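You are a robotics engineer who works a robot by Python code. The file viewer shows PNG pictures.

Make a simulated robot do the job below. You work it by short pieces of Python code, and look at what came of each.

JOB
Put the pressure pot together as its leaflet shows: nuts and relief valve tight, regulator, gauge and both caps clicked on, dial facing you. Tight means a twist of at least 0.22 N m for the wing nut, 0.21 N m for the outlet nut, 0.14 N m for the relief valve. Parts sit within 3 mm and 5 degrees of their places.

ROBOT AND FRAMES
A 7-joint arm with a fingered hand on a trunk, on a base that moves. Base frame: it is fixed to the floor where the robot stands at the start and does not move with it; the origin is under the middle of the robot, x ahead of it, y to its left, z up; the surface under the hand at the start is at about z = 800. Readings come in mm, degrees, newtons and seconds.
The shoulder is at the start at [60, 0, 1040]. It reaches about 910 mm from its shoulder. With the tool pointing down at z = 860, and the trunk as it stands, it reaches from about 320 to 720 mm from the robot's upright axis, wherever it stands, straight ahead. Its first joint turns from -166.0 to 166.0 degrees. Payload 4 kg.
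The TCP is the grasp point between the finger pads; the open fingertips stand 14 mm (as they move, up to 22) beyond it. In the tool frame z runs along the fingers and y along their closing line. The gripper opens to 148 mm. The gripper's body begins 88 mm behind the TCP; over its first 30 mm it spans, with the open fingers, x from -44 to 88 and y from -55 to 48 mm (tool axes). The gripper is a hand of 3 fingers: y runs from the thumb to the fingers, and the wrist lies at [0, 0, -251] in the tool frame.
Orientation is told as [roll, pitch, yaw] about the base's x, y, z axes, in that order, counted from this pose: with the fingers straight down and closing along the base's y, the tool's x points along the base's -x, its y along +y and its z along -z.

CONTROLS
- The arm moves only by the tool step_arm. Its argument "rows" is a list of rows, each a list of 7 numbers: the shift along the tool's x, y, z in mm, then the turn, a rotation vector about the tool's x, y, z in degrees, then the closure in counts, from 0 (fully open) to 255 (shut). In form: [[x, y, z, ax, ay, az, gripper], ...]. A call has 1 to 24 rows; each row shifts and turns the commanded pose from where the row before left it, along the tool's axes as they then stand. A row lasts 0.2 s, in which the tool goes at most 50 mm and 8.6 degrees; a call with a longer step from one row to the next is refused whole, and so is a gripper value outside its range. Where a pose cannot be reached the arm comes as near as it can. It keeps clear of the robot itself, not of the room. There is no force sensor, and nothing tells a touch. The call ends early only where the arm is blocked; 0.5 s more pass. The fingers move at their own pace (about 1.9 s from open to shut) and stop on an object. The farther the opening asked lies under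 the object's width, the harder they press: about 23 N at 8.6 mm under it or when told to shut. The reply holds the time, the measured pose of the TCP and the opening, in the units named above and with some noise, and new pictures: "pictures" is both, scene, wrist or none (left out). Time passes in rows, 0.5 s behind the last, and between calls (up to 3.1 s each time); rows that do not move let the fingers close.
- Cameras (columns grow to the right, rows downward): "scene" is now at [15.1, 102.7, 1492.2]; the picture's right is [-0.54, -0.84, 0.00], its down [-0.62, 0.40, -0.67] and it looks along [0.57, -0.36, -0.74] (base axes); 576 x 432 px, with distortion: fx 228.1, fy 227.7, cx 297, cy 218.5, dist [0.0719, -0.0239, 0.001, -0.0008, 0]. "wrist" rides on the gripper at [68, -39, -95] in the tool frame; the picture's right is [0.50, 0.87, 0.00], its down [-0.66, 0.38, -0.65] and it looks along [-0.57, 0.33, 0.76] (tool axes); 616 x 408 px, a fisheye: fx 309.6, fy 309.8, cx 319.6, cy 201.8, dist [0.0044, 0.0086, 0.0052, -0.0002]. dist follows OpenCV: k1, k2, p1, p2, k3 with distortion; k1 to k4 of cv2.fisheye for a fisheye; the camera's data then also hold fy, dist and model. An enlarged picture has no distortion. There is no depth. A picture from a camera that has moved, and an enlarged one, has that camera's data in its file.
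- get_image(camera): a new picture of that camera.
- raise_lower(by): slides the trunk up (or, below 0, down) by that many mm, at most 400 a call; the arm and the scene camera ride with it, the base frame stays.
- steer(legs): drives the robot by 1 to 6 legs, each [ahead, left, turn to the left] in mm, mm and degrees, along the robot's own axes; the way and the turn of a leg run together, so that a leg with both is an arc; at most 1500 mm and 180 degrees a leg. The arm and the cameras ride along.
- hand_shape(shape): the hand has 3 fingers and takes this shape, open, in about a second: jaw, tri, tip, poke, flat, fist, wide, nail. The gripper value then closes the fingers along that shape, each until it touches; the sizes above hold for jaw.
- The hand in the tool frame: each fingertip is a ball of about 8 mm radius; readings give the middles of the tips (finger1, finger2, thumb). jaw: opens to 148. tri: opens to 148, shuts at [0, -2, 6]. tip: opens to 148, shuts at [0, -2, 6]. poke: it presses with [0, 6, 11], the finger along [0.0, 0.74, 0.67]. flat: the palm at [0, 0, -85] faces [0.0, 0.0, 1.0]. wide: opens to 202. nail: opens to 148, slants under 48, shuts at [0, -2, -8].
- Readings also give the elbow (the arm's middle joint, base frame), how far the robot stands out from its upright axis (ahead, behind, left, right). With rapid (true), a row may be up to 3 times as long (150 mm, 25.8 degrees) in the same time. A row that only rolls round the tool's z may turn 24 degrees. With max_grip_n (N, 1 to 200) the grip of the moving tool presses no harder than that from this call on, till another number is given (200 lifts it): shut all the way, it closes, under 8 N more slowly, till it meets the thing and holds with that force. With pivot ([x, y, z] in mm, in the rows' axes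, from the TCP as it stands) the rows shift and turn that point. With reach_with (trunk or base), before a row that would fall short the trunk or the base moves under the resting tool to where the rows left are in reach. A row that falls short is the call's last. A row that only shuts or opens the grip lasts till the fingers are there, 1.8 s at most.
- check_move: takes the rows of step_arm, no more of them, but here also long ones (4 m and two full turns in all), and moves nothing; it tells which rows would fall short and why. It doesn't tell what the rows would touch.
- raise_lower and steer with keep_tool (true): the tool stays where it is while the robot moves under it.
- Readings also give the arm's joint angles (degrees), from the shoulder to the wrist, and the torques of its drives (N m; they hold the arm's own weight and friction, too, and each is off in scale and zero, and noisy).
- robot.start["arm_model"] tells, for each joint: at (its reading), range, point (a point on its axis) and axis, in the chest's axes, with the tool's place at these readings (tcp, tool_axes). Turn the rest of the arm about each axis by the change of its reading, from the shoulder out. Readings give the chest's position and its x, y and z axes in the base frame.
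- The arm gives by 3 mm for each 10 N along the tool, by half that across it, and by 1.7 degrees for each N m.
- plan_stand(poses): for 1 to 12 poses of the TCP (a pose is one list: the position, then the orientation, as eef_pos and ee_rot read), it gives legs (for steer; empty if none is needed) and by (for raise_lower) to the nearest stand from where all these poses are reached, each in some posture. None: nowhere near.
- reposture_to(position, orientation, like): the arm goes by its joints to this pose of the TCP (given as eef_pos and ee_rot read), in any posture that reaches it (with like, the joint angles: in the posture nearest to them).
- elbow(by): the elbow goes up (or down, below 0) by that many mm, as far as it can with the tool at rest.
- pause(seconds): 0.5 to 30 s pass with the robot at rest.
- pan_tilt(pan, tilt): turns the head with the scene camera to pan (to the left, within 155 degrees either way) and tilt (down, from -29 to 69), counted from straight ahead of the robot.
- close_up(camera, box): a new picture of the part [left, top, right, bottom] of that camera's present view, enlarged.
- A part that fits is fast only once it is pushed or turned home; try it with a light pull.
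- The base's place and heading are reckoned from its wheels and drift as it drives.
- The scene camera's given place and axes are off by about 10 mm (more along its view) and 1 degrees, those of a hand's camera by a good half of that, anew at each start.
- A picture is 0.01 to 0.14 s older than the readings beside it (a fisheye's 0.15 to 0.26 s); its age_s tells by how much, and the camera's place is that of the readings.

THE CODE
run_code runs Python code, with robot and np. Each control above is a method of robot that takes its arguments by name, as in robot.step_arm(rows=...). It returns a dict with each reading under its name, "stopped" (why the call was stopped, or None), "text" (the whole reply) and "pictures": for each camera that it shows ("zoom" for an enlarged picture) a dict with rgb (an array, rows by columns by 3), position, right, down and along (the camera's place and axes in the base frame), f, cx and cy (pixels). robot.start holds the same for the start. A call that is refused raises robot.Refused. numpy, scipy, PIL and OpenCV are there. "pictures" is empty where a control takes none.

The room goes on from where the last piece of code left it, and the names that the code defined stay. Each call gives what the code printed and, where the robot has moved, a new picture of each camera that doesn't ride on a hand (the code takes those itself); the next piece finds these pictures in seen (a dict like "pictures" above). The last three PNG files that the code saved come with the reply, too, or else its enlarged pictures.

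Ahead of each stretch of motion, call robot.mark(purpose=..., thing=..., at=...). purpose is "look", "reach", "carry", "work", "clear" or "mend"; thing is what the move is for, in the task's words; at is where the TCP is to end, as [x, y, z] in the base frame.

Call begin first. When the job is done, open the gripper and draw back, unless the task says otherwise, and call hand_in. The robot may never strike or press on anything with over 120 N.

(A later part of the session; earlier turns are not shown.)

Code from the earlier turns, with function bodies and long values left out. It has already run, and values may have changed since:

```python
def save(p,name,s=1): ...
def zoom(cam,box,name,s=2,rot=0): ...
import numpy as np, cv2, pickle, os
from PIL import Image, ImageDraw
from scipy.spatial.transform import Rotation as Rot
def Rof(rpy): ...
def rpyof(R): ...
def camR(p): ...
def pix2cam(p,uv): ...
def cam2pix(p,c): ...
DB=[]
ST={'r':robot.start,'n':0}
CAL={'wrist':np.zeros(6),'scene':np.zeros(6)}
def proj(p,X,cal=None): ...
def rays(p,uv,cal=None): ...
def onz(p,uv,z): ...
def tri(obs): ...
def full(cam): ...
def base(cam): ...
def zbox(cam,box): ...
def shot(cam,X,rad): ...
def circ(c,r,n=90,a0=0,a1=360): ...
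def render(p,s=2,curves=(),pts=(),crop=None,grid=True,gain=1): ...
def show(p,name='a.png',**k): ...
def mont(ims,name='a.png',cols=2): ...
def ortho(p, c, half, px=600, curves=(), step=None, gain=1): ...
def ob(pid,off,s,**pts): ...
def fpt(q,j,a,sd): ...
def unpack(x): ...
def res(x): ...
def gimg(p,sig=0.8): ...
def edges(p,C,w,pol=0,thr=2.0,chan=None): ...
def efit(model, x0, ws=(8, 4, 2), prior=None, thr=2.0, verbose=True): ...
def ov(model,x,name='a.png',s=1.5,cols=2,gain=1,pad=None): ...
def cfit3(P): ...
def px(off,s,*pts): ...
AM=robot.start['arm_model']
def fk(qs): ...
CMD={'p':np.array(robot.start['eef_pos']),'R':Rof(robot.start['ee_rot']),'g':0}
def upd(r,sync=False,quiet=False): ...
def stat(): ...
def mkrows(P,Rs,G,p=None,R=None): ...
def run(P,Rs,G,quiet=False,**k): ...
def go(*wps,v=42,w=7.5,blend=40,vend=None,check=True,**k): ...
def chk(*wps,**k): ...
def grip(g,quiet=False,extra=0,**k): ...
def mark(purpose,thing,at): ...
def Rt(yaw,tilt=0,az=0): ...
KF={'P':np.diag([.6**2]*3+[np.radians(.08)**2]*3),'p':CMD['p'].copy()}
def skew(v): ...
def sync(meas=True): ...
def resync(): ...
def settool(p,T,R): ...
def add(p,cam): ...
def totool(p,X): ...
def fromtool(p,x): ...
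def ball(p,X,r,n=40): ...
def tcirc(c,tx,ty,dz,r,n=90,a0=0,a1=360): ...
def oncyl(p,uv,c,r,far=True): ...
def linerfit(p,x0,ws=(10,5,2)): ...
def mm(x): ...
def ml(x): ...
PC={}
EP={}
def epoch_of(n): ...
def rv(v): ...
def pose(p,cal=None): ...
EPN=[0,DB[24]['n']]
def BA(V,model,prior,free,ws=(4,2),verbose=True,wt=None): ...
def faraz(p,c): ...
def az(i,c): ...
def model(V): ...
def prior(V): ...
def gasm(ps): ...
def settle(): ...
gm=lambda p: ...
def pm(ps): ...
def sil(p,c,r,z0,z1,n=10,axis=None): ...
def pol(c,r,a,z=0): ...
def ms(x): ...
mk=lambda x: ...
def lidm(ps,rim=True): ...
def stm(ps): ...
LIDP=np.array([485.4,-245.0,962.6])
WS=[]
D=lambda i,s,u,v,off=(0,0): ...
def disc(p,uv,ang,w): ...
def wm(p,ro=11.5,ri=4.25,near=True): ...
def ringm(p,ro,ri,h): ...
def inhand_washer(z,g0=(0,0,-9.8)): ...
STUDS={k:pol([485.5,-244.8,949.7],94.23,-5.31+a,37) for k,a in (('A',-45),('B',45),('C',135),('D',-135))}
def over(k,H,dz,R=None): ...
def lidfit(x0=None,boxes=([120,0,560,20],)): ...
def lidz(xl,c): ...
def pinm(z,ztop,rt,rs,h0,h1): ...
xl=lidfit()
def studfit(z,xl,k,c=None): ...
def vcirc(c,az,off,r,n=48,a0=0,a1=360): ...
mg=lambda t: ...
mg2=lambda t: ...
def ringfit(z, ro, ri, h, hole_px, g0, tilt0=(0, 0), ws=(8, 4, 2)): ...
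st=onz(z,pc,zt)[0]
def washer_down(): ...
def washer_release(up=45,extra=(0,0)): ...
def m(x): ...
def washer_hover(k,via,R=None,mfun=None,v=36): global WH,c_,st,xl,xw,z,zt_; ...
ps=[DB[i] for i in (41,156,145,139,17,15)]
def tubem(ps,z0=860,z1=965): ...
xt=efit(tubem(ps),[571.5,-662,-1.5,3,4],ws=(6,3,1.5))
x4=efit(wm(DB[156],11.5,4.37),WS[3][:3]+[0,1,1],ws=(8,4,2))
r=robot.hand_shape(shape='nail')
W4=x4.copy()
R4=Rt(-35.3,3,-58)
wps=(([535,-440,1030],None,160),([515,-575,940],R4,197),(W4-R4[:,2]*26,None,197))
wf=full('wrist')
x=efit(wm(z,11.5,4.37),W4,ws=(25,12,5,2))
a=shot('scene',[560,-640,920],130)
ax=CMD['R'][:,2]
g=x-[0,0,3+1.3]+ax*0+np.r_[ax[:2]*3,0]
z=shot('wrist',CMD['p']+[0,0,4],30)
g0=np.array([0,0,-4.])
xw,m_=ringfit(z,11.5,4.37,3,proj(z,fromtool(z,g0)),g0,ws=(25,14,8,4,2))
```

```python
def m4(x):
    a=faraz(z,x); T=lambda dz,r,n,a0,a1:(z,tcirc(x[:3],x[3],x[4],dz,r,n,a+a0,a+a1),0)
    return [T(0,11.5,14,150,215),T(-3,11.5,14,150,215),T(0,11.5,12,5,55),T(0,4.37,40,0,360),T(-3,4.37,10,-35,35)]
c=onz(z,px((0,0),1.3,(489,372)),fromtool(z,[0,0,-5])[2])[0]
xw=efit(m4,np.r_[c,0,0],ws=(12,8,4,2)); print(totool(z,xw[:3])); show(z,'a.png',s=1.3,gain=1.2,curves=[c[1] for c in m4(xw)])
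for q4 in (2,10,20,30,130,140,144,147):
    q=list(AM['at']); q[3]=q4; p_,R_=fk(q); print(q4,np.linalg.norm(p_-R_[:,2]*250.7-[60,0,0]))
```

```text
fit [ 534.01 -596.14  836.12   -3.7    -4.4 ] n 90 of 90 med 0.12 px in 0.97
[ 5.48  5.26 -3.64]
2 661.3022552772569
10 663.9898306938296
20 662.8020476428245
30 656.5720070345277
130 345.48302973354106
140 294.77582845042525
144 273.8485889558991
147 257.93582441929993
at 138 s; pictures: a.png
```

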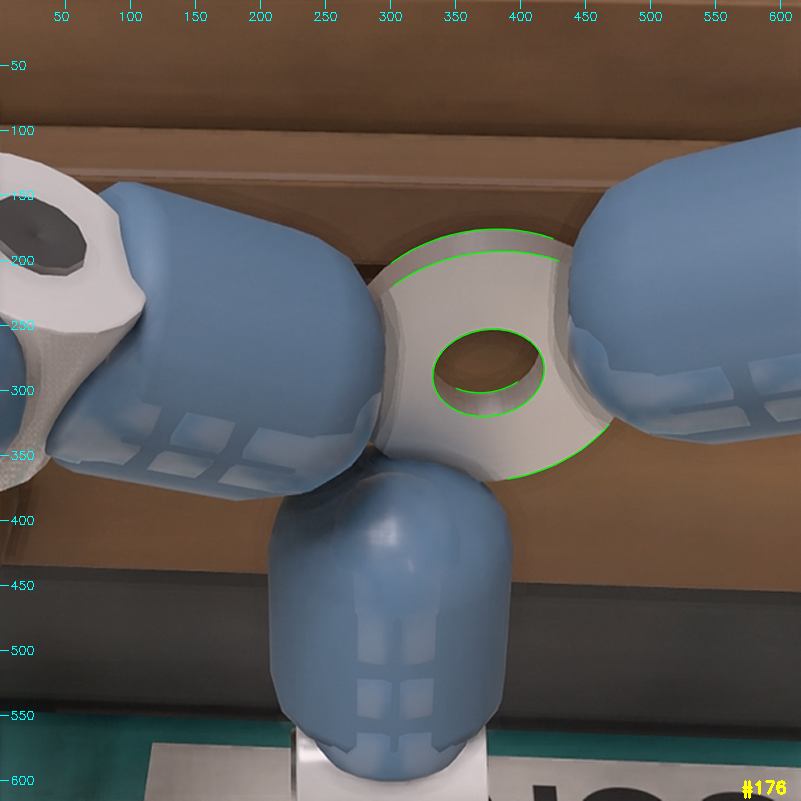

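```python
lib9=r'''
C0=np.array([486,-246,0.]); DRIFT=np.zeros(3)
def tomap(p,R=None):
    Q=rv([0,0,DRIFT[2]]); p=C0+Q@(np.array(p)-C0)+[DRIFT[0],DRIFT[1],0]
    return p if R is None else (p,Q@R)
def frommap(p):
    Q=rv([0,0,DRIFT[2]]); return C0+Q.T@(np.array(p)-C0-[DRIFT[0],DRIFT[1],0])
def meas(): r=ST['r']; return tomap(r['eef_pos'],Rof(r['ee_rot']))
def pose(p,cal=None):
    c=(cal or CAL)[p['cam']]
    if '_R' not in p: p['_R']=camR(p)
    R=p['_R']; o=np.array(p['position'])+R@c[3:]; R=R@rv(c[:3])
    k=PC.get((p['cam'],p['n']))
    if k is not None:
        Q=rv(k[:3]); t=p.get('T',o); o=t+Q@(o-t)+k[3:]; R=Q@R
    e=None if 'T' in p else EP.get(epoch_of(p['n']))
    if e is not None:
        Q=rv([0,0,e[2]]); o=C0+Q@(o-C0)+[e[0],e[1],0]; R=Q@R
    return o,R
def sync(use=True):
    d=CMD['p']-KF['p']; F=np.eye(6); F[:3,3:]=-skew(d); n=np.linalg.norm(d)
    P=F@KF['P']@F.T+np.diag([(.01+.0004*n)**2]*3+[np.radians(.003+.00003*n)**2]*3)
    if use:
        p,R=meas(); z=np.r_[p-CMD['p'],Rot.from_matrix(R@CMD['R'].T).as_rotvec()]
        K=P@np.linalg.inv(P+np.diag([1.1**2]*3+[np.radians(.16)**2]*3)); x=K@z; P=(np.eye(6)-K)@P
        CMD['p']=CMD['p']+x[:3]; CMD['R']=Rot.from_rotvec(x[3:]).as_matrix()@CMD['R']
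    KF['P']=P; KF['p']=CMD['p'].copy()
def stat():
    r=ST['r']; p,R=meas(); e=p-CMD['p']; er=np.degrees(Rot.from_matrix(R@CMD['R'].T).as_rotvec())
    print('t',r['clock'],'pos',p,'rot',rpyof(R),'err',e,er,'gap',r['finger_gap'],'g',CMD['g'],'\n  q',r['joint angles'],'tq',r['joint torques'],'\n  tips',r['fingertips'],'chest',r['chest position'], ('STOPPED '+str(r['stopped'])) if r['stopped'] else '')
def chest(r): A=np.array(r['chest axes']); return np.r_[r['chest position'][:2],0],np.degrees(np.arctan2(A[0][1],A[0][0]))
def mark(purpose,thing,at): robot.mark(purpose=purpose,thing=thing,at=[round(float(a),1) for a in frommap(at)])
def drive(legs,**k):
    b0,h0=chest(ST['r']); b0=tomap(b0); h0+=DRIFT[2]
    r=robot.steer(legs=legs,**k); upd(r,quiet=True); EPN.append(ST['n']); EP[len(EPN)-1]=DRIFT.copy()
    b1,h1=chest(r); b1=tomap(b1); h1+=DRIFT[2]; Q=rv([0,0,h1-h0])
    if not k.get('keep_tool'): CMD['p']=b1+Q@(CMD['p']-b0); CMD['R']=Q@CMD['R']
    KF['p']=CMD['p'].copy(); KF['P']=KF['P']+np.diag([.4**2]*3+[np.radians(.05)**2]*3)
    print('base (map)',b1,h1,r['stopped']); stat(); return r
def setdrift(e):
    po=frommap(CMD['p']); Ro=rv([0,0,-DRIFT[2]])@CMD['R']; DRIFT[:]=e; EP[len(EPN)-1]=DRIFT.copy()
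    CMD['p'],CMD['R']=tomap(po,Ro); KF['p']=CMD['p'].copy()
'''
open('lib9.py','w').write(lib9); exec(lib9)
# reference marks on the lid and table, seen by the head camera before the drive
ref=shot('scene',[486,-245,965],125)
xa=efit(lambda x:[(ref,circ(x[:3],110.19,120),-1)],LIDP,ws=(4,2,1.5))
PORT={k:pol(LIDP,52,a-5.5) for k,a in (('G',0),('R',90),('V',180),('O',-90))}
for k,(h,r_) in dict(G=(16.7,4.3),R=(16.7,4.3),V=(11.5,3.8),O=(18,9.8)).items():
    t=efit(lambda x:[(p,circ([x[0],x[1],LIDP[2]+x[2]],x[3],30),0) for p in (ref,)],np.r_[PORT[k][:2],h,r_],ws=(4,2),prior=lambda x:[(x[2]-h)*20],verbose=False); print(k,t, np.hypot(*(t[:2]-LIDP[:2])),np.degrees(np.arctan2(t[1]-LIDP[1],t[0]-LIDP[0])))
WH=totool(z,xw[:3]); WN=z['TR'].T@rv([xw[3],xw[4],0])[:,2]     # washer's axis in the tool frame
def level(N,yaw):
    # tool orientation with the held part's axis N (tool frame) upright
    R=Rof([0,0,yaw]); n=R@N; a=np.cross(n,[0,0,1.]); return Rot.from_rotvec(a/max(np.linalg.norm(a),1e-9)*np.arccos(np.clip(n[2],-1,1))).as_matrix()@R
Rw=level(WN,-45); print(rpyof(Rw))
go(([520,-575,920],None),([520,-430,1040],Rw),v=32,blend=50,quiet=True); sync()
drive([[-100,-20,0]])
a=shot('scene',[486,-245,965],135); show(a,'a.png',s=2,curves=[circ(LIDP,110.19)]+[circ(STUDS[k],3) for k in STUDS])
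```

```text
fit [ 485.44 -245.08  962.44] n 119 of 120 med 0.07 px in 0.99
G [ 536.11 -249.51   16.7     2.15] 50.908465010496634 -5.081325036803941
R [ 490.1  -193.24   16.7     5.25] 51.97342972908708 84.80729144652787
V [ 430.73 -240.64   11.5     3.78] 54.84526476838051 175.44326553955523
O [ 481.05 -296.9    18.      9.46] 52.083538751087595 -94.78601883471457
[ -0.69   2.94 -45.02]
base (map) [ 93.5 -79.5   0. ] -0.2807470727160841 None
t 141.8 pos [ 420.6 -450.8 1039.4] rot [ -0.6   3.  -45. ] err [ 0.36 -1.68 -0.43] [ 0.11 -0.02  0.11] gap 14.4 g 255 
  q [-78.3, -51.3, -104.4, 98.0, -50.9, 76.7, -59.9] tq [-0.04, 14.05, 5.78, -4.42, -0.07, 0.19, 0.0] 
  tips [[19.2, 10.1, -8.0], [-10.7, 6.3, -9.8], [0.0, -11.2, -9.0]] chest [93.5, -79.5, 1153.8]
at 142 s; pictures: scene, a.png
```

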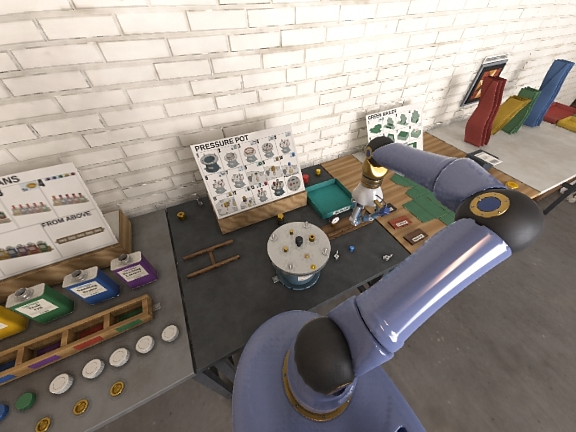

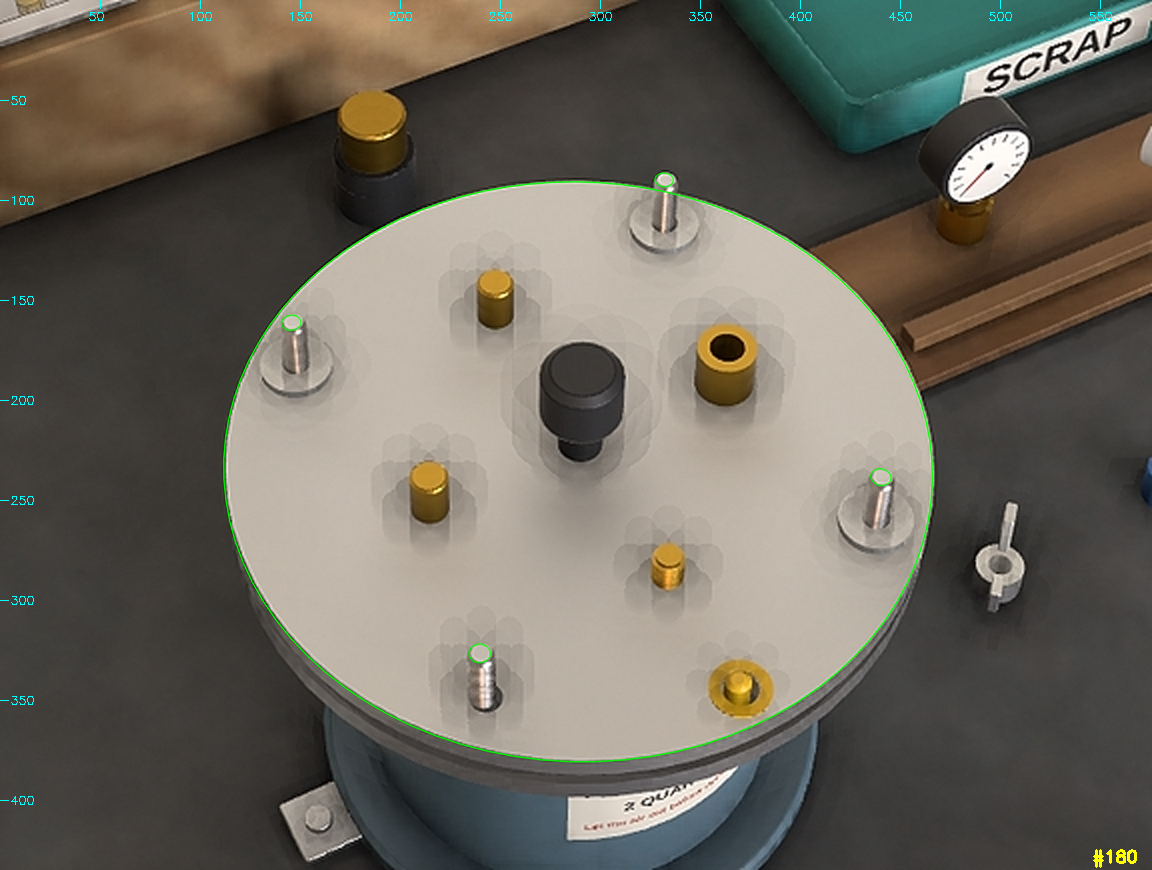

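```python
LIDP=np.array([485.44,-245.08,962.5])
def reloc(a,studs='ABCD',extra=()):
    k=len(EPN)-1
    def m(e):
        EP[k]=np.array(e); return [(a,circ(LIDP,110.19,140),-1)]+[(a,circ(STUDS[s],2.95,20),0) for s in studs]+[(a,c,0) for c in extra]
    e=efit(m,DRIFT,ws=(10,5,2,1.5)); setdrift(e); return e
reloc(a)
xw=np.r_[fromtool({'T':CMD['p'],'TR':CMD['R']},WH),0,0]; z=dict(z); z['T']=CMD['p'].copy(); z['TR']=CMD['R'].copy()
washer_hover('C',(([440,-300,1035],None),),mfun=m4,v=32)
```

```text
fit [0.04 0.58 0.08] n 218 of 220 med 0.11 px in 0.98
9 rows: every row is in reach
fingertips at the last pose, as now bent (base frame): [[418.0, -160.0, 1020.0], [437.0, -185.0, 1019.0], [418.0, -189.0, 1020.0]]
t 144.9 pos [ 425.05 -181.   1011.1 ] rot [ -0.6    3.   -44.92] err [-0.41 -1.39 -0.03] [ 0.09 -0.02  0.09] gap 15.2 g 255 
  q [-85.1, -34.5, -91.5, 134.9, -41.5, 55.4, -23.5] tq [0.12, 7.19, 3.7, -4.5, 0.01, 0.11, -0.02] 
  tips [[19.2, 10.1, -8.0], [-11.5, 5.7, -9.5], [0.0, -11.2, -9.0]] chest [93.6, -79.4, 1153.8] 
fit [ 425.32 -171.53 1015.25   -4.17   -0.16] n 87 of 90 med 0.16 px in 0.99
in hand [ 6.03  5.56 -3.88]
fit [ 485.88 -243.64  963.79   -0.08    0.13] n 211 of 360 med 0.18 px in 0.92
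fit [ 425.89 -170.69] n 43 of 48 med 0.26 px in 0.95
st-pred [ 0.12  0.16 -0.07] d [0.57 0.84] gap 24.33069902990792
at 145 s; pictures: scene, a.png
```

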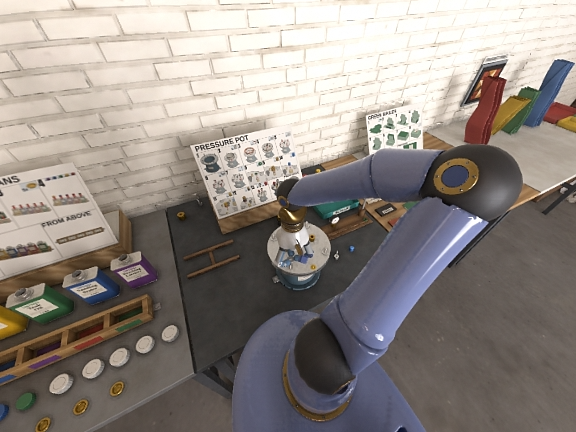

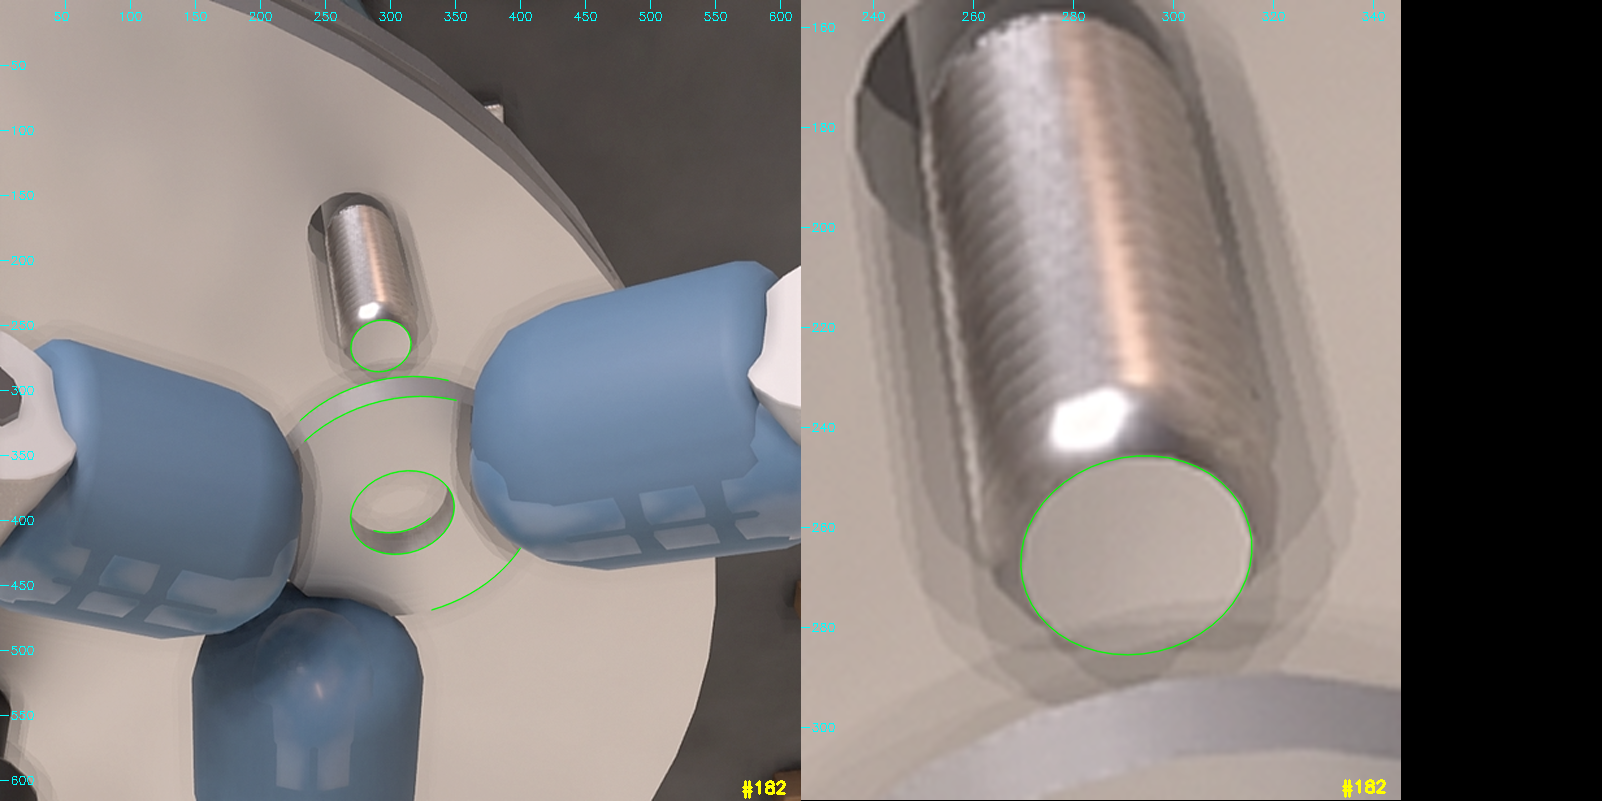

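```python
washer_down()
```

```text
t 147.2 pos [ 425.55 -180.3   977.9 ] rot [ -0.6    3.   -44.92] err [-0.48 -1.52 -0.9 ] [ 0.09 -0.02  0.09] gap 15.4 g 255 
  q [-91.5, -35.8, -99.8, 136.6, -46.4, 50.4, -20.1] tq [0.17, 8.23, 3.68, -4.23, -0.08, 0.08, -0.01] 
  tips [[19.2, 11.2, -8.0], [-11.5, 5.7, -9.5], [0.0, -11.2, -9.0]] chest [93.5, -79.4, 1153.8]
at 147 s; pictures: scene, a.png
```

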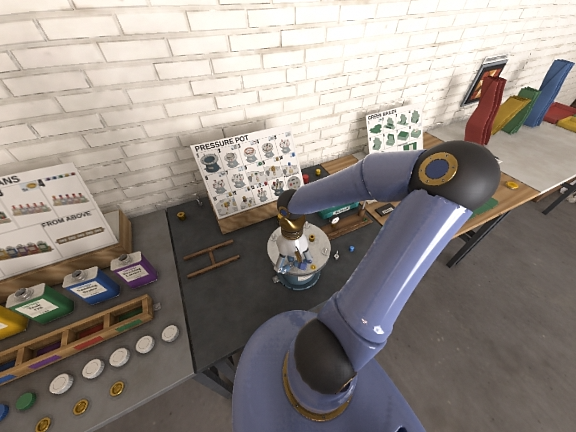

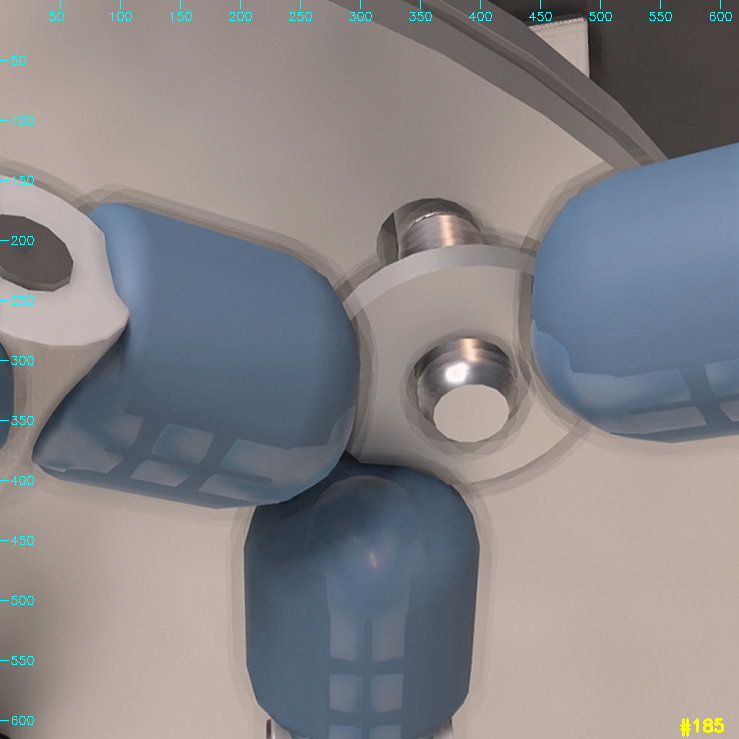

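```python
go((np.r_[CMD['p'][:2],lidz(xl,st)+2.5],None),v=5,vend=2,quiet=True)
mark('clear','washer',CMD['p']+[0,0,60])
grip(175,quiet=True)
go((CMD['p']+[0,0,28],None),(CMD['p']+[5,-40,65],Rt(-45)),v=30,blend=10,quiet=True); sync()
r=robot.hand_shape(shape='jaw'); CMD['g']=0; upd(r,quiet=True)
a=shot('scene',[446,-409,812],30); b=shot('scene',[333,-581,812],30); c=shot('scene',[425,-172,970],40)
mont([render(p,s=1.2,gain=1.2) for p in (a,b,c)]+[ortho(a,[446,-409,814],35),ortho(b,[333,-581,814],35),ortho(DB[22],[446,-409,814],35)],'a.png',3)
```

```text
at 153 s; pictures: scene
```

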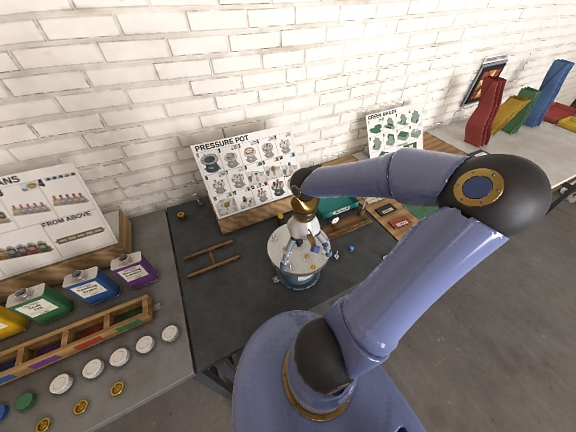

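```python
def mont(ims,name='a.png',cols=2):
    h=max(i.shape[0] for i in ims); w=max(i.shape[1] for i in ims); rows=-(-len(ims)//cols)
    M=np.zeros((rows*h,cols*w,3),np.uint8)
    for k,i in enumerate(ims): M[k//cols*h:k//cols*h+i.shape[0],k%cols*w:k%cols*w+i.shape[1]]=i
    if max(M.shape[:2])>1850: s=1850/max(M.shape[:2]); print('montage scaled',s); M=cv2.resize(M,None,fx=s,fy=s,interpolation=cv2.INTER_AREA)
    Image.fromarray(M).save(name)
mont([render(p,s=1,gain=1.2) for p in (a,b,c)]+[ortho(a,[446,-409,814],35,576),ortho(b,[333,-581,814],35,576),ortho(DB[22],[446,-409,814],35,576)],'a.png',3)
```

```text
at 153 s; pictures: a.png
```

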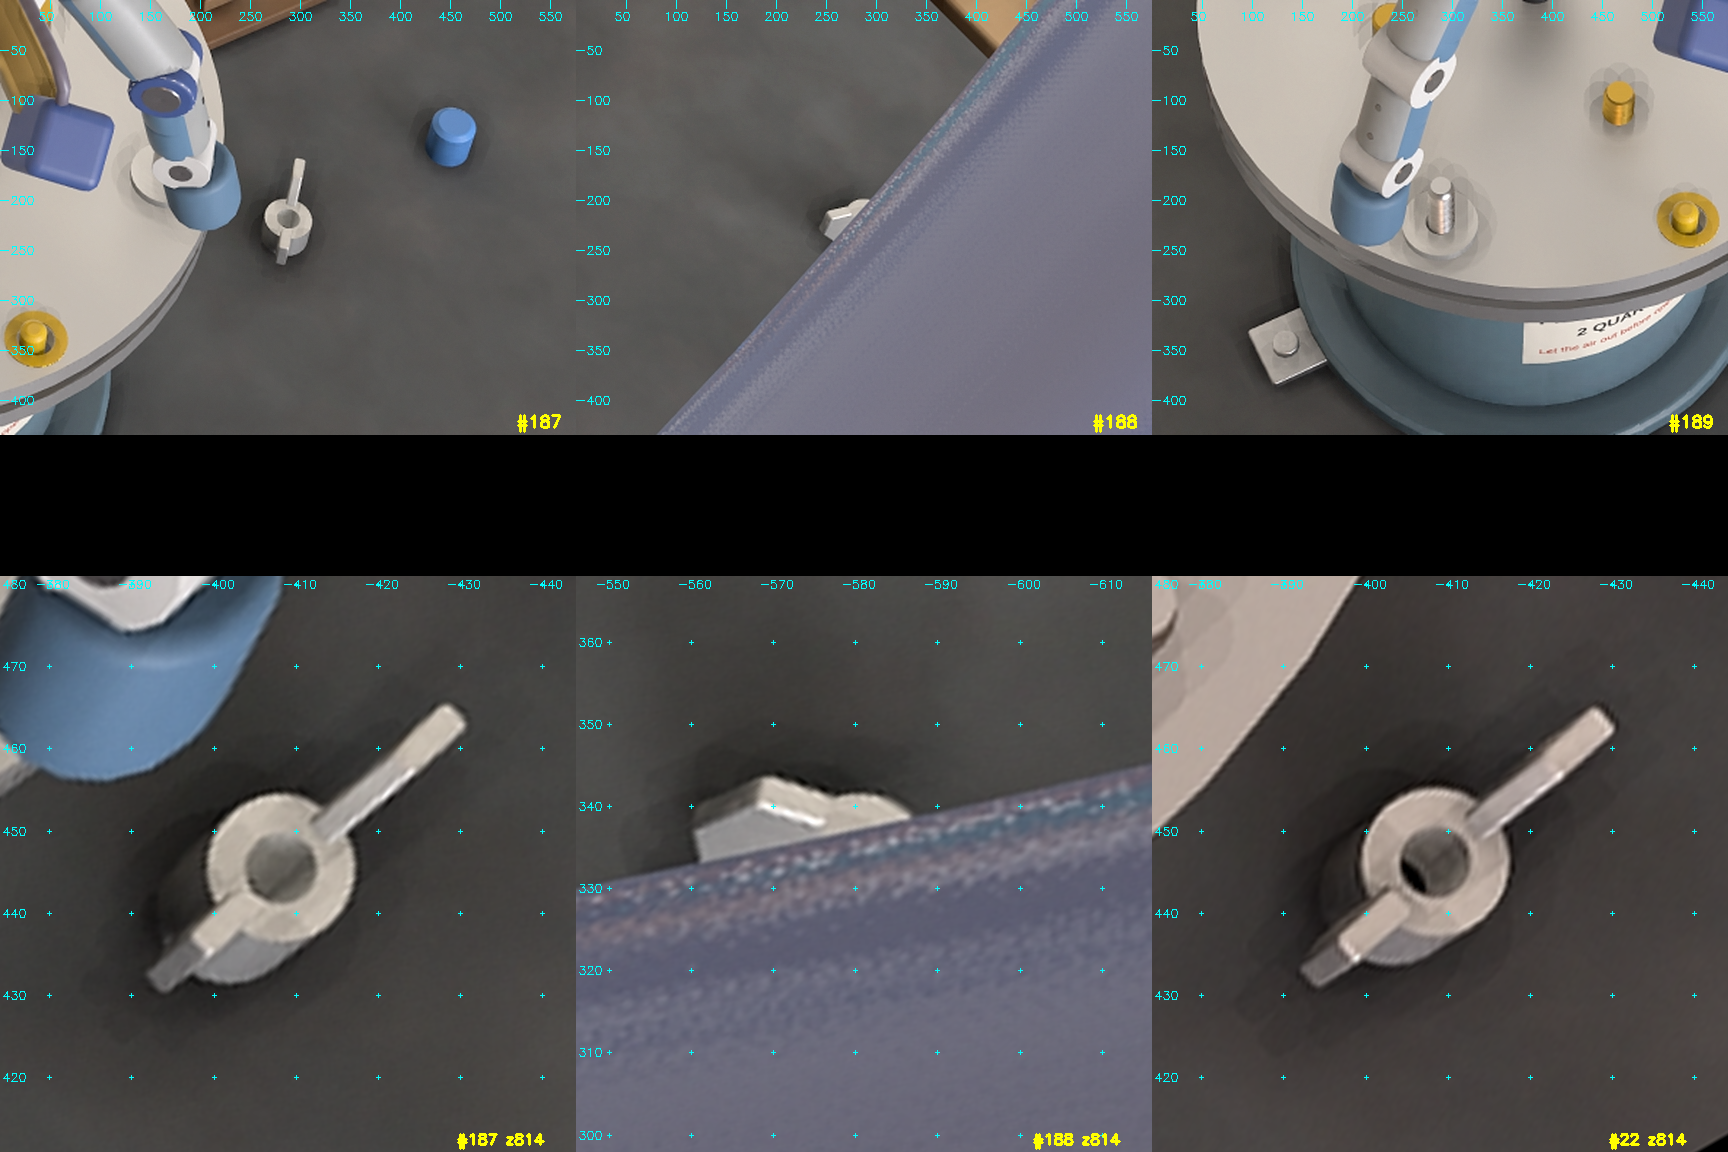

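```python
r=robot.hand_shape(shape='tri'); CMD['g']=0; upd(r,quiet=True)
N1=np.array([445.7,-408,814.5])
mark('reach','wing nut',N1+[0,0,2])
wps=(([425,-420,1030],Rt(-10),150),([440,-428,900],Rt(12),186),([N1[0],N1[1],868],None),([N1[0],N1[1],846],None))
chk(*wps); go(*wps,v=34,blend=40,vend=5,quiet=True,max_grip_n=20); settle(); sync(); stat()
z=shot('wrist',N1+[0,0,2],34); show(z,'a.png',s=1.6,gain=1.2)
```

```text
12 rows: every row is in reach
fingertips at the last pose, as now bent (base frame): [[367.0, -384.0, 839.0], [506.0, -354.0, 840.0], [463.0, -489.0, 839.0]]
t 157.4 pos [ 444.86 -409.27  844.9 ] rot [ 0.3  -0.1  12.28] err [-0.71 -1.14 -0.89] [ 0.28 -0.04  0.25] gap 39.2 g 186 
  q [-85.8, -70.1, -116.9, 108.6, -77.1, 59.2, -96.5] tq [0.11, 15.36, 6.54, -1.96, -0.06, 0.04, -0.01] 
  tips [[24.0, 13.5, 6.1], [-24.7, 13.8, 5.8], [0.2, -28.2, 5.3]] chest [93.6, -79.5, 1154.3]
at 157 s; pictures: scene, a.png
```

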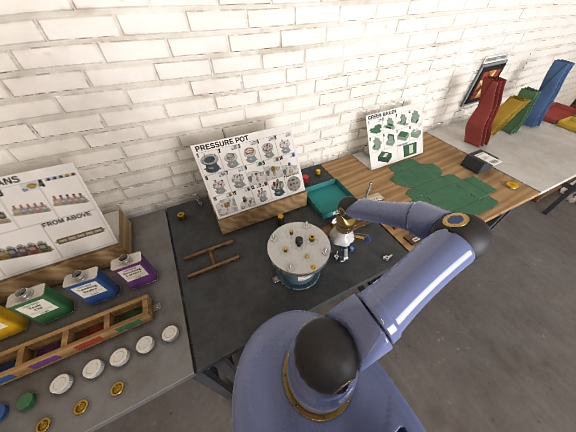

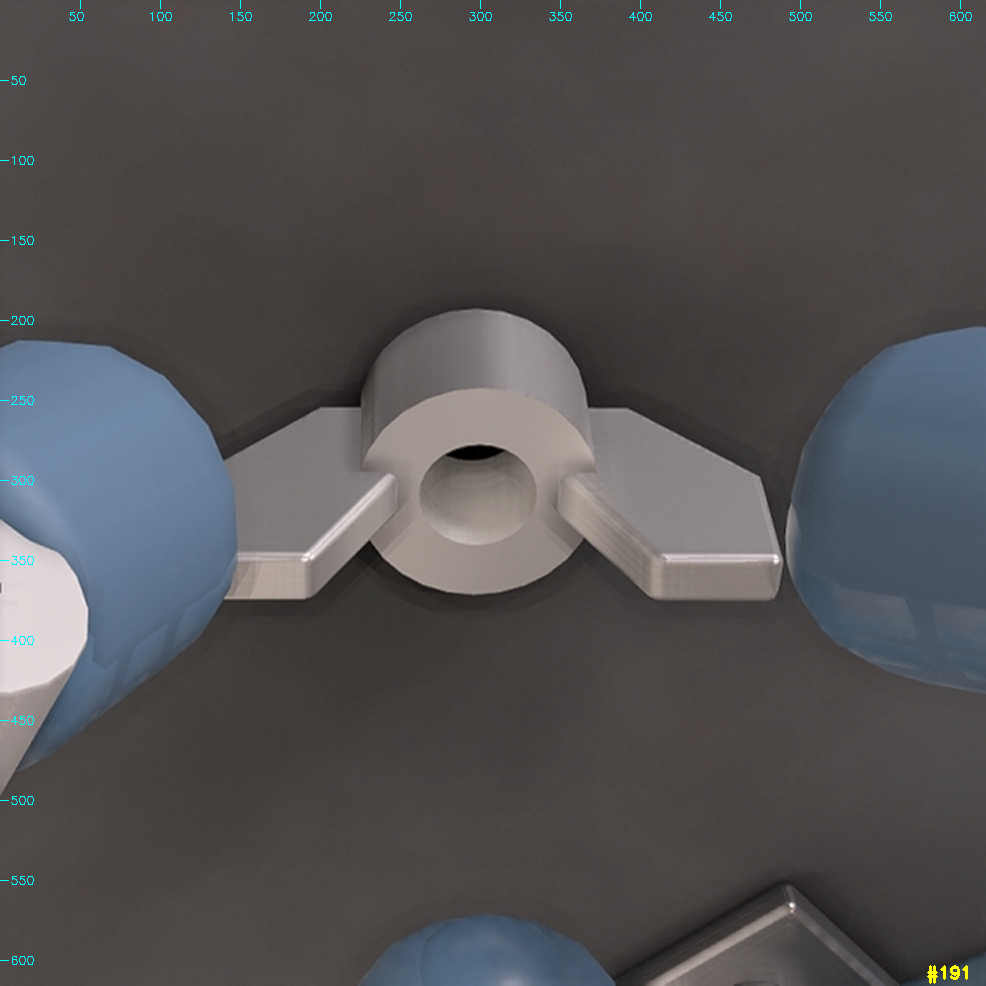

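```python
def hubm(p,ro,ri,h):
    def m(x):
        a=faraz(p,x); tx,ty=(x[3],x[4]) if len(x)>3 else (0,0); T=lambda dz,r,n,a0,a1:(p,tcirc(x[:3],tx,ty,dz,r,n,a+a0,a+a1),0)
        return [T(0,ro,20,115,245),T(0,ro,14,-50,50),T(0,ri,36,0,360),T(-h,ro,18,115,245)]
    return m
c=onz(z,px((0,0),1.6,(478,494)),815)[0]
t=efit(lambda x:hubm(z,x[2],x[3],x[4])(np.r_[x[:2],815]),np.r_[c[:2],9,4.4,13],ws=(8,4,2))
t2=efit(lambda x:hubm(z,9,x[3],x[4])(x[:3]),np.r_[t[:2],815,t[3:]],ws=(4,2))
for i in (22,187,16,41): efit(lambda x:[(DB[i],circ([x[0],x[1],813.5],x[2],30),-1)],[445.7,-408,9],ws=(3,1.5))
c=t2[:3]; wa=np.radians(-48); u=np.array([np.cos(wa),np.sin(wa),0]); n=np.array([-u[1],u[0],0])
def onplane(p,uv,c,n):
    o,d=rays(p,uv); return o+d*(((c-o)@n)/(d@n))[:,None]
Q=onplane(z,px((0,0),1.6,(588,408),(628,408),(758,477),(780,556),(662,556),(568,473),(362,407),(321,407),(305,554),(388,473)),c-n*1.7,n)-c
print(np.c_[Q@u,Q[:,2]])
Q=onz(z,px((0,0),1.6,(775,599),(655,599),(305,599),(230,599),(775,557),(305,555)),c[2]+10.5)-c; print(np.c_[Q@u,Q@n])
```

```text
fit [ 445.18 -408.89    8.84    4.31   11.95] n 86 of 88 med 0.09 px in 0.98
fit [ 446.12 -407.9   812.84    4.39   12.17] n 86 of 88 med 0.09 px in 0.98
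fit [ 446.38 -408.69    9.  ] n 27 of 30 med 0.08 px in 0.96
fit [ 445.7  -408.42    9.  ] n 28 of 30 med 0.12 px in 1.00
fit [ 445.57 -408.05    9.  ] n 26 of 30 med 0.06 px in 1.00
fit [ 446.45 -408.24    9.02] n 28 of 30 med 0.09 px in 0.93
[[ -8.91  -9.95]
 [-12.04  -9.96]
 [-20.76   0.1 ]
 [-20.82  10.46]
 [-12.56  10.49]
 [ -6.7   -0.4 ]
 [  8.78 -10.04]
 [ 11.99 -10.03]
 [ 12.46  10.33]
 [  6.7   -0.35]]
[[-20.96   1.95]
 [-12.4    1.97]
 [ 12.57   2.04]
 [ 17.93   2.05]
 [-20.47  -1.64]
 [ 12.46  -1.73]]
at 157 s; pictures: none, as the robot has not moved
```

```python
stat()
a=full('scene'); w=full('wrist')
show(a,'a.png',s=2.5); show(w,'b.png',s=2)
show(z,'c.png',s=1.5)
print(t2, LIDP, STUDS)
import dis
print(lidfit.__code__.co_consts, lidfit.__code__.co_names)
```

```text
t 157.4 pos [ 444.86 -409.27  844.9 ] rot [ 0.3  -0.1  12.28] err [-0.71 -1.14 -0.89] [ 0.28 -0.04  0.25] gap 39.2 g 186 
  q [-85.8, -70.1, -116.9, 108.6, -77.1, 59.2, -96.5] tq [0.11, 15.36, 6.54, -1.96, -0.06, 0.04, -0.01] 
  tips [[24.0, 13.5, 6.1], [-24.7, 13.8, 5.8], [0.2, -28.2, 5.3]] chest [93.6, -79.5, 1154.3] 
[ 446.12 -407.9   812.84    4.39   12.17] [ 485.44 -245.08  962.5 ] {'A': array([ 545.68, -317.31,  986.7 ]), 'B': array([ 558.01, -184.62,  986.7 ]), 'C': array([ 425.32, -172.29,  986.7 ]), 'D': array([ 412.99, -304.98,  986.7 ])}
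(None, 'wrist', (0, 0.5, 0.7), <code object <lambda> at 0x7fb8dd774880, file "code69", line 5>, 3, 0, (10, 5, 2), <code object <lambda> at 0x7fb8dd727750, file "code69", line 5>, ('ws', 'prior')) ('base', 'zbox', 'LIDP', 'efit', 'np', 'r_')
at 157 s; pictures: a.png, b.png, c.png
```

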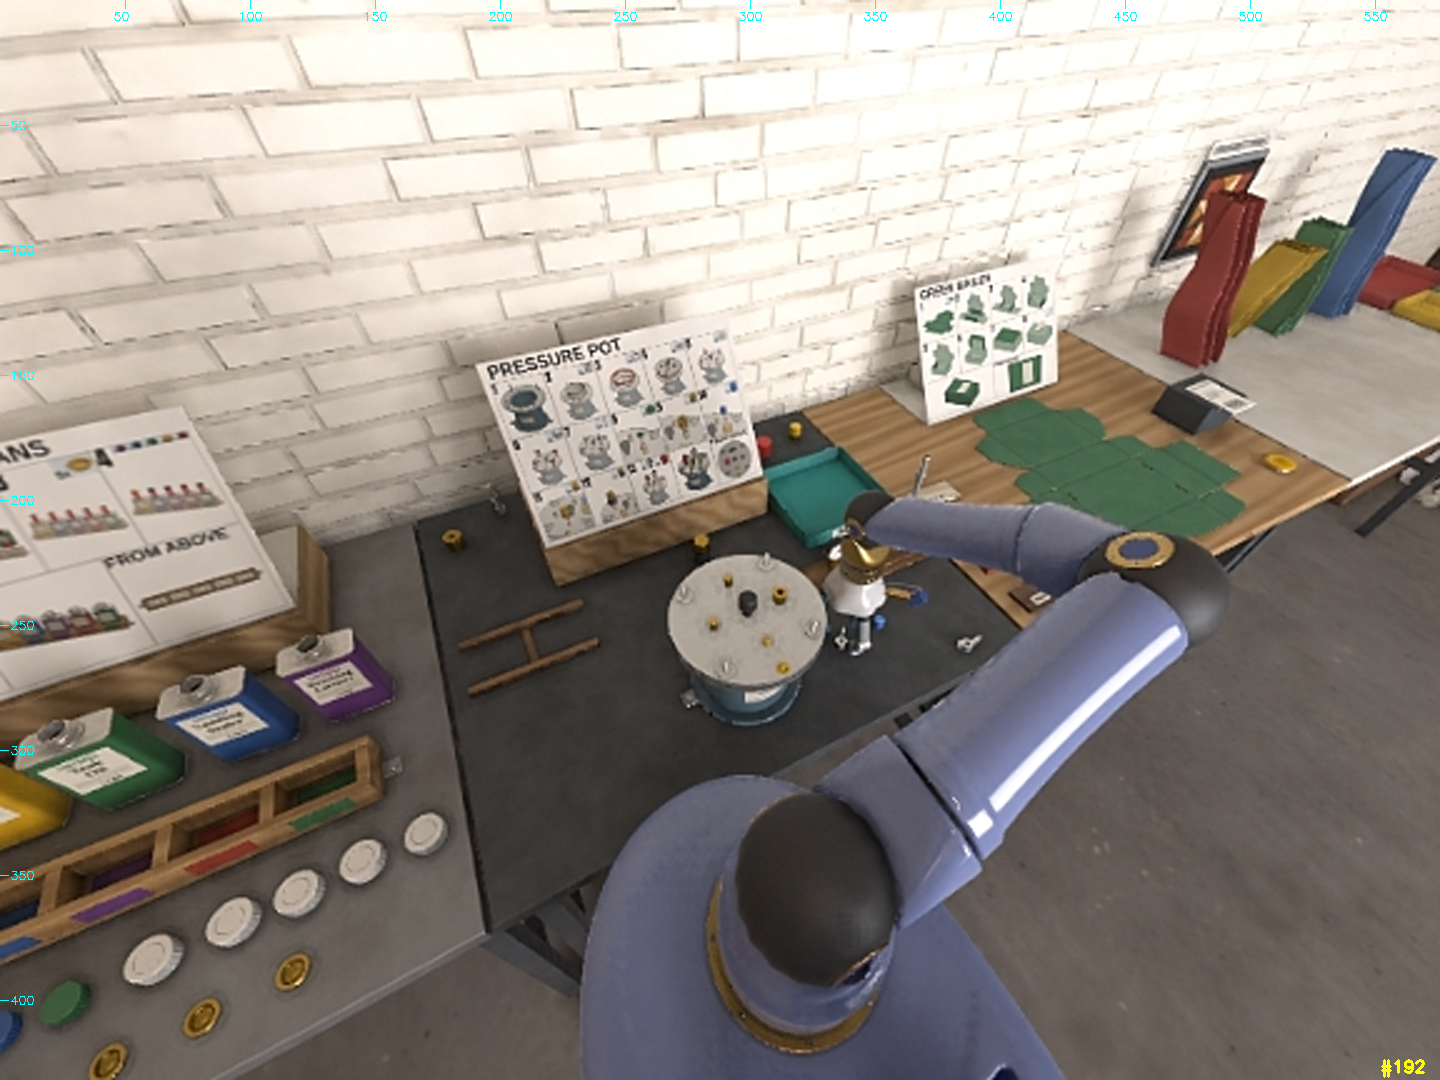

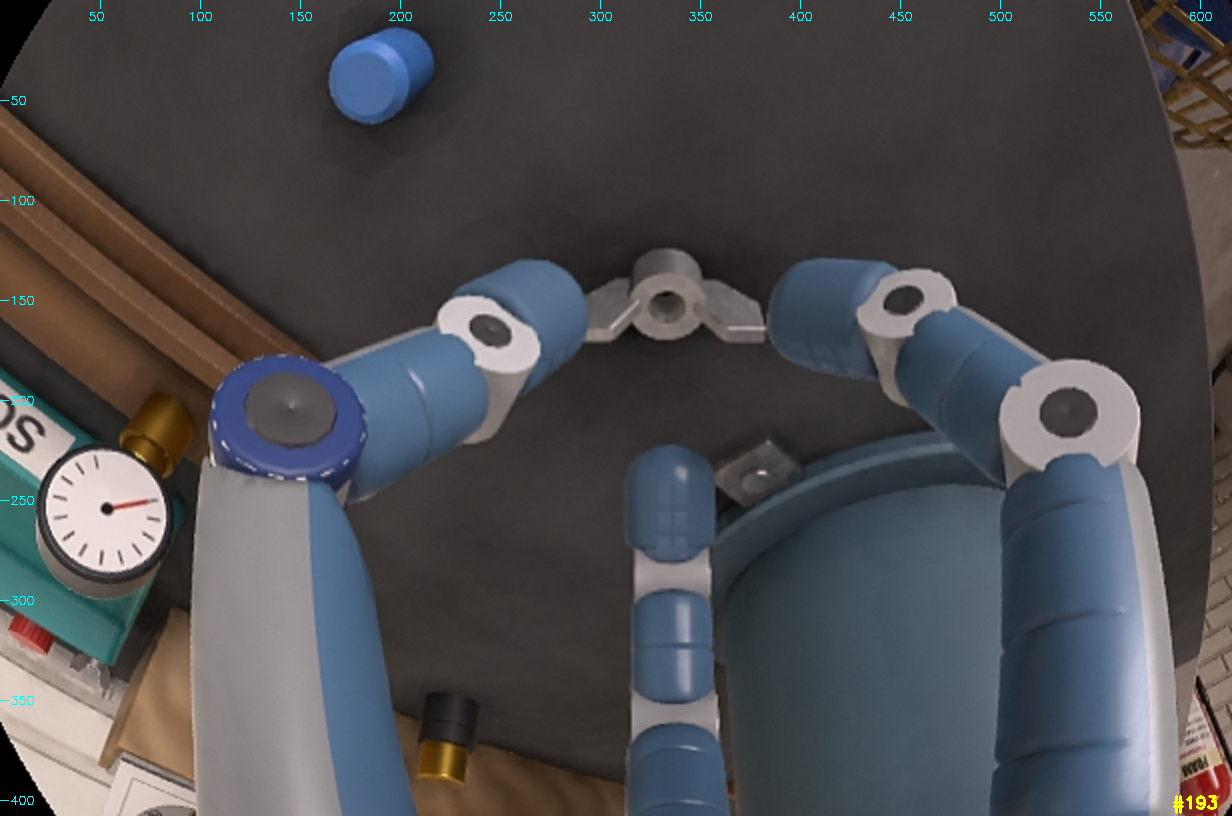

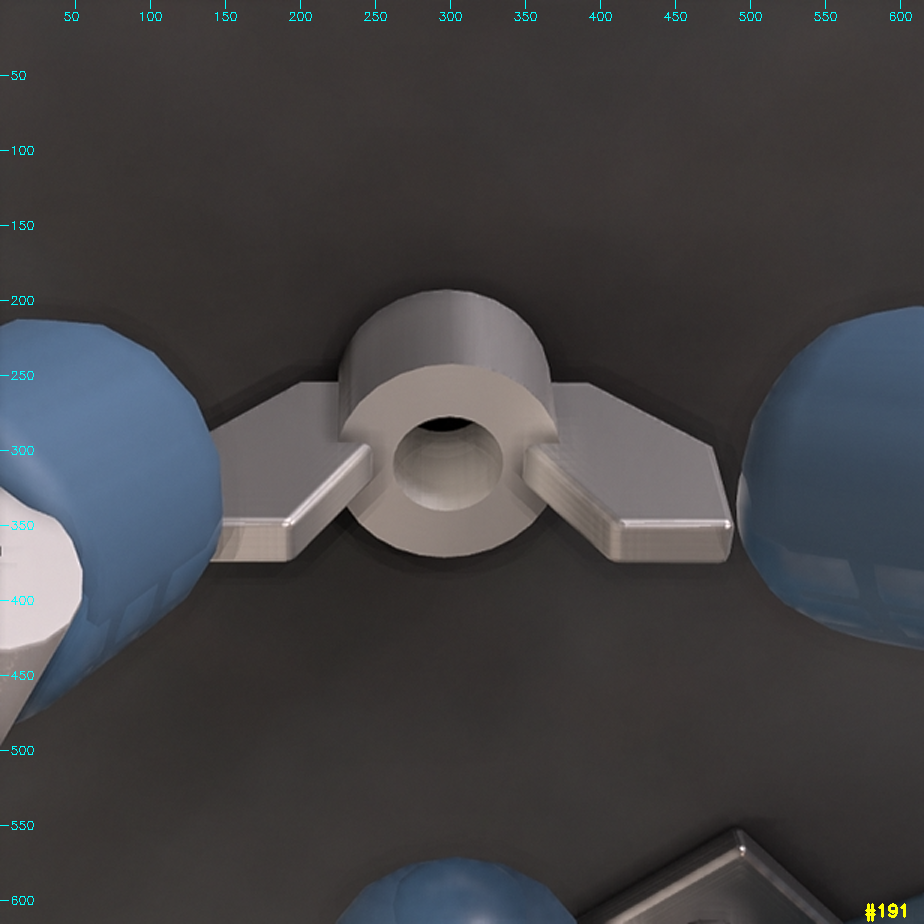

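```python
p=np.array([445.5,-408.45,817.0])
mark('reach','wing nut',p)
go((p,Rt(12),192),v=14,vend=4,quiet=True)
grip(240,extra=1,max_grip_n=20)
settle()
z=shot('wrist',fromtool(base('wrist'),[0,0,4]),38); show(z,'a.png',s=1.5)
stat()
```

```text
t 159.7 pos [ 445.96 -408.57  816.5 ] rot [ 0.4  -0.1  12.28] err [ 0.46 -0.12 -0.5 ] [ 0.41 -0.01  0.28] gap 17.3 g 240 
  q [-87.2, -72.9, -119.8, 107.5, -80.2, 57.2, -95.3] tq [0.12, 15.69, 6.61, -1.72, -0.06, 0.05, -0.01] 
  tips [[10.1, 5.6, 3.7], [-12.7, 8.4, 4.5], [-0.3, -13.9, 5.2]] chest [93.6, -79.5, 1154.3] 
t 160.2 pos [ 445.96 -408.57  816.5 ] rot [ 0.4  -0.1  12.28] err [ 0.46 -0.12 -0.5 ] [ 0.41 -0.01  0.28] gap 17.3 g 240 
  q [-87.2, -72.9, -119.8, 107.5, -80.2, 57.2, -95.3] tq [0.11, 15.67, 6.6, -1.79, -0.06, 0.04, -0.01] 
  tips [[10.1, 5.6, 3.7], [-12.7, 8.4, 4.5], [-0.3, -13.9, 5.2]] chest [93.6, -79.5, 1154.3]
at 160 s; pictures: scene, a.png
```

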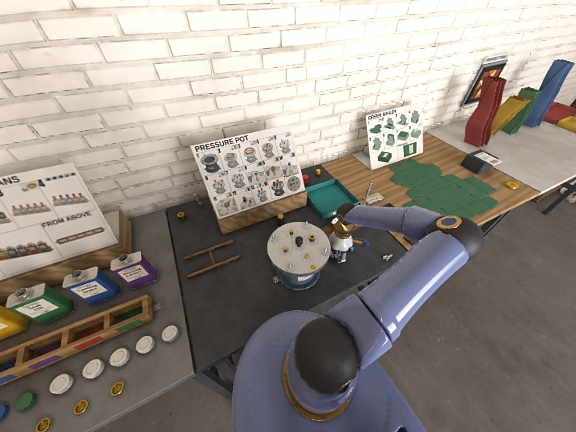

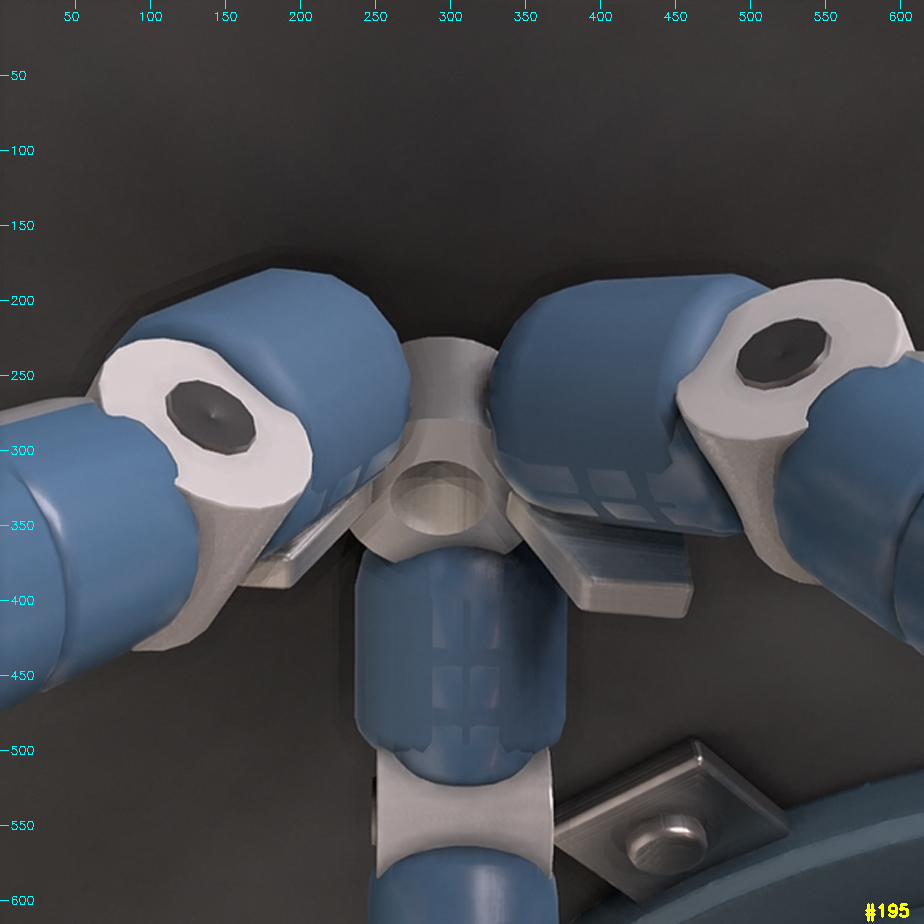

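```python
WP=np.array([(8.8,-10),(12,-10),(20.8,0.1),(20.8,10.4),(12.5,10.4),(6.7,-0.4)])
def nutframe(x):
    # x: hub-top centre xyz, tilt rotvec x,y (deg, world), wing azimuth
    Q=rv([x[3],x[4],0])@rv([0,0,x[5]]); return lambda P:np.array(x[:3])+np.array(P,float)@Q.T
def seg(a,b,n=10,m=.12): return np.array(a,float)+np.linspace(m,1-m,n)[:,None]*(np.array(b,float)-np.array(a,float))
def nutcurves(x):
    f=nutframe(x); C=[f(circ([0,0,0],9)),f(circ([0,0,0],4.39)),f(circ([0,0,-12.1],9))]
    for s in (1,-1):
        for t in (1.8,-1.8): C.append(f(np.c_[s*WP[:,0],np.full(6,t),WP[:,1]]))
    return C
x=np.r_[446.12,-407.9,812.84,0,0,-48]
mont([render(DB[191],s=1.4,curves=nutcurves(x),gain=1.3),render(z,s=1.4,curves=nutcurves(x),gain=1.3)],'a.png')
```

```text
at 160 s; pictures: a.png
```

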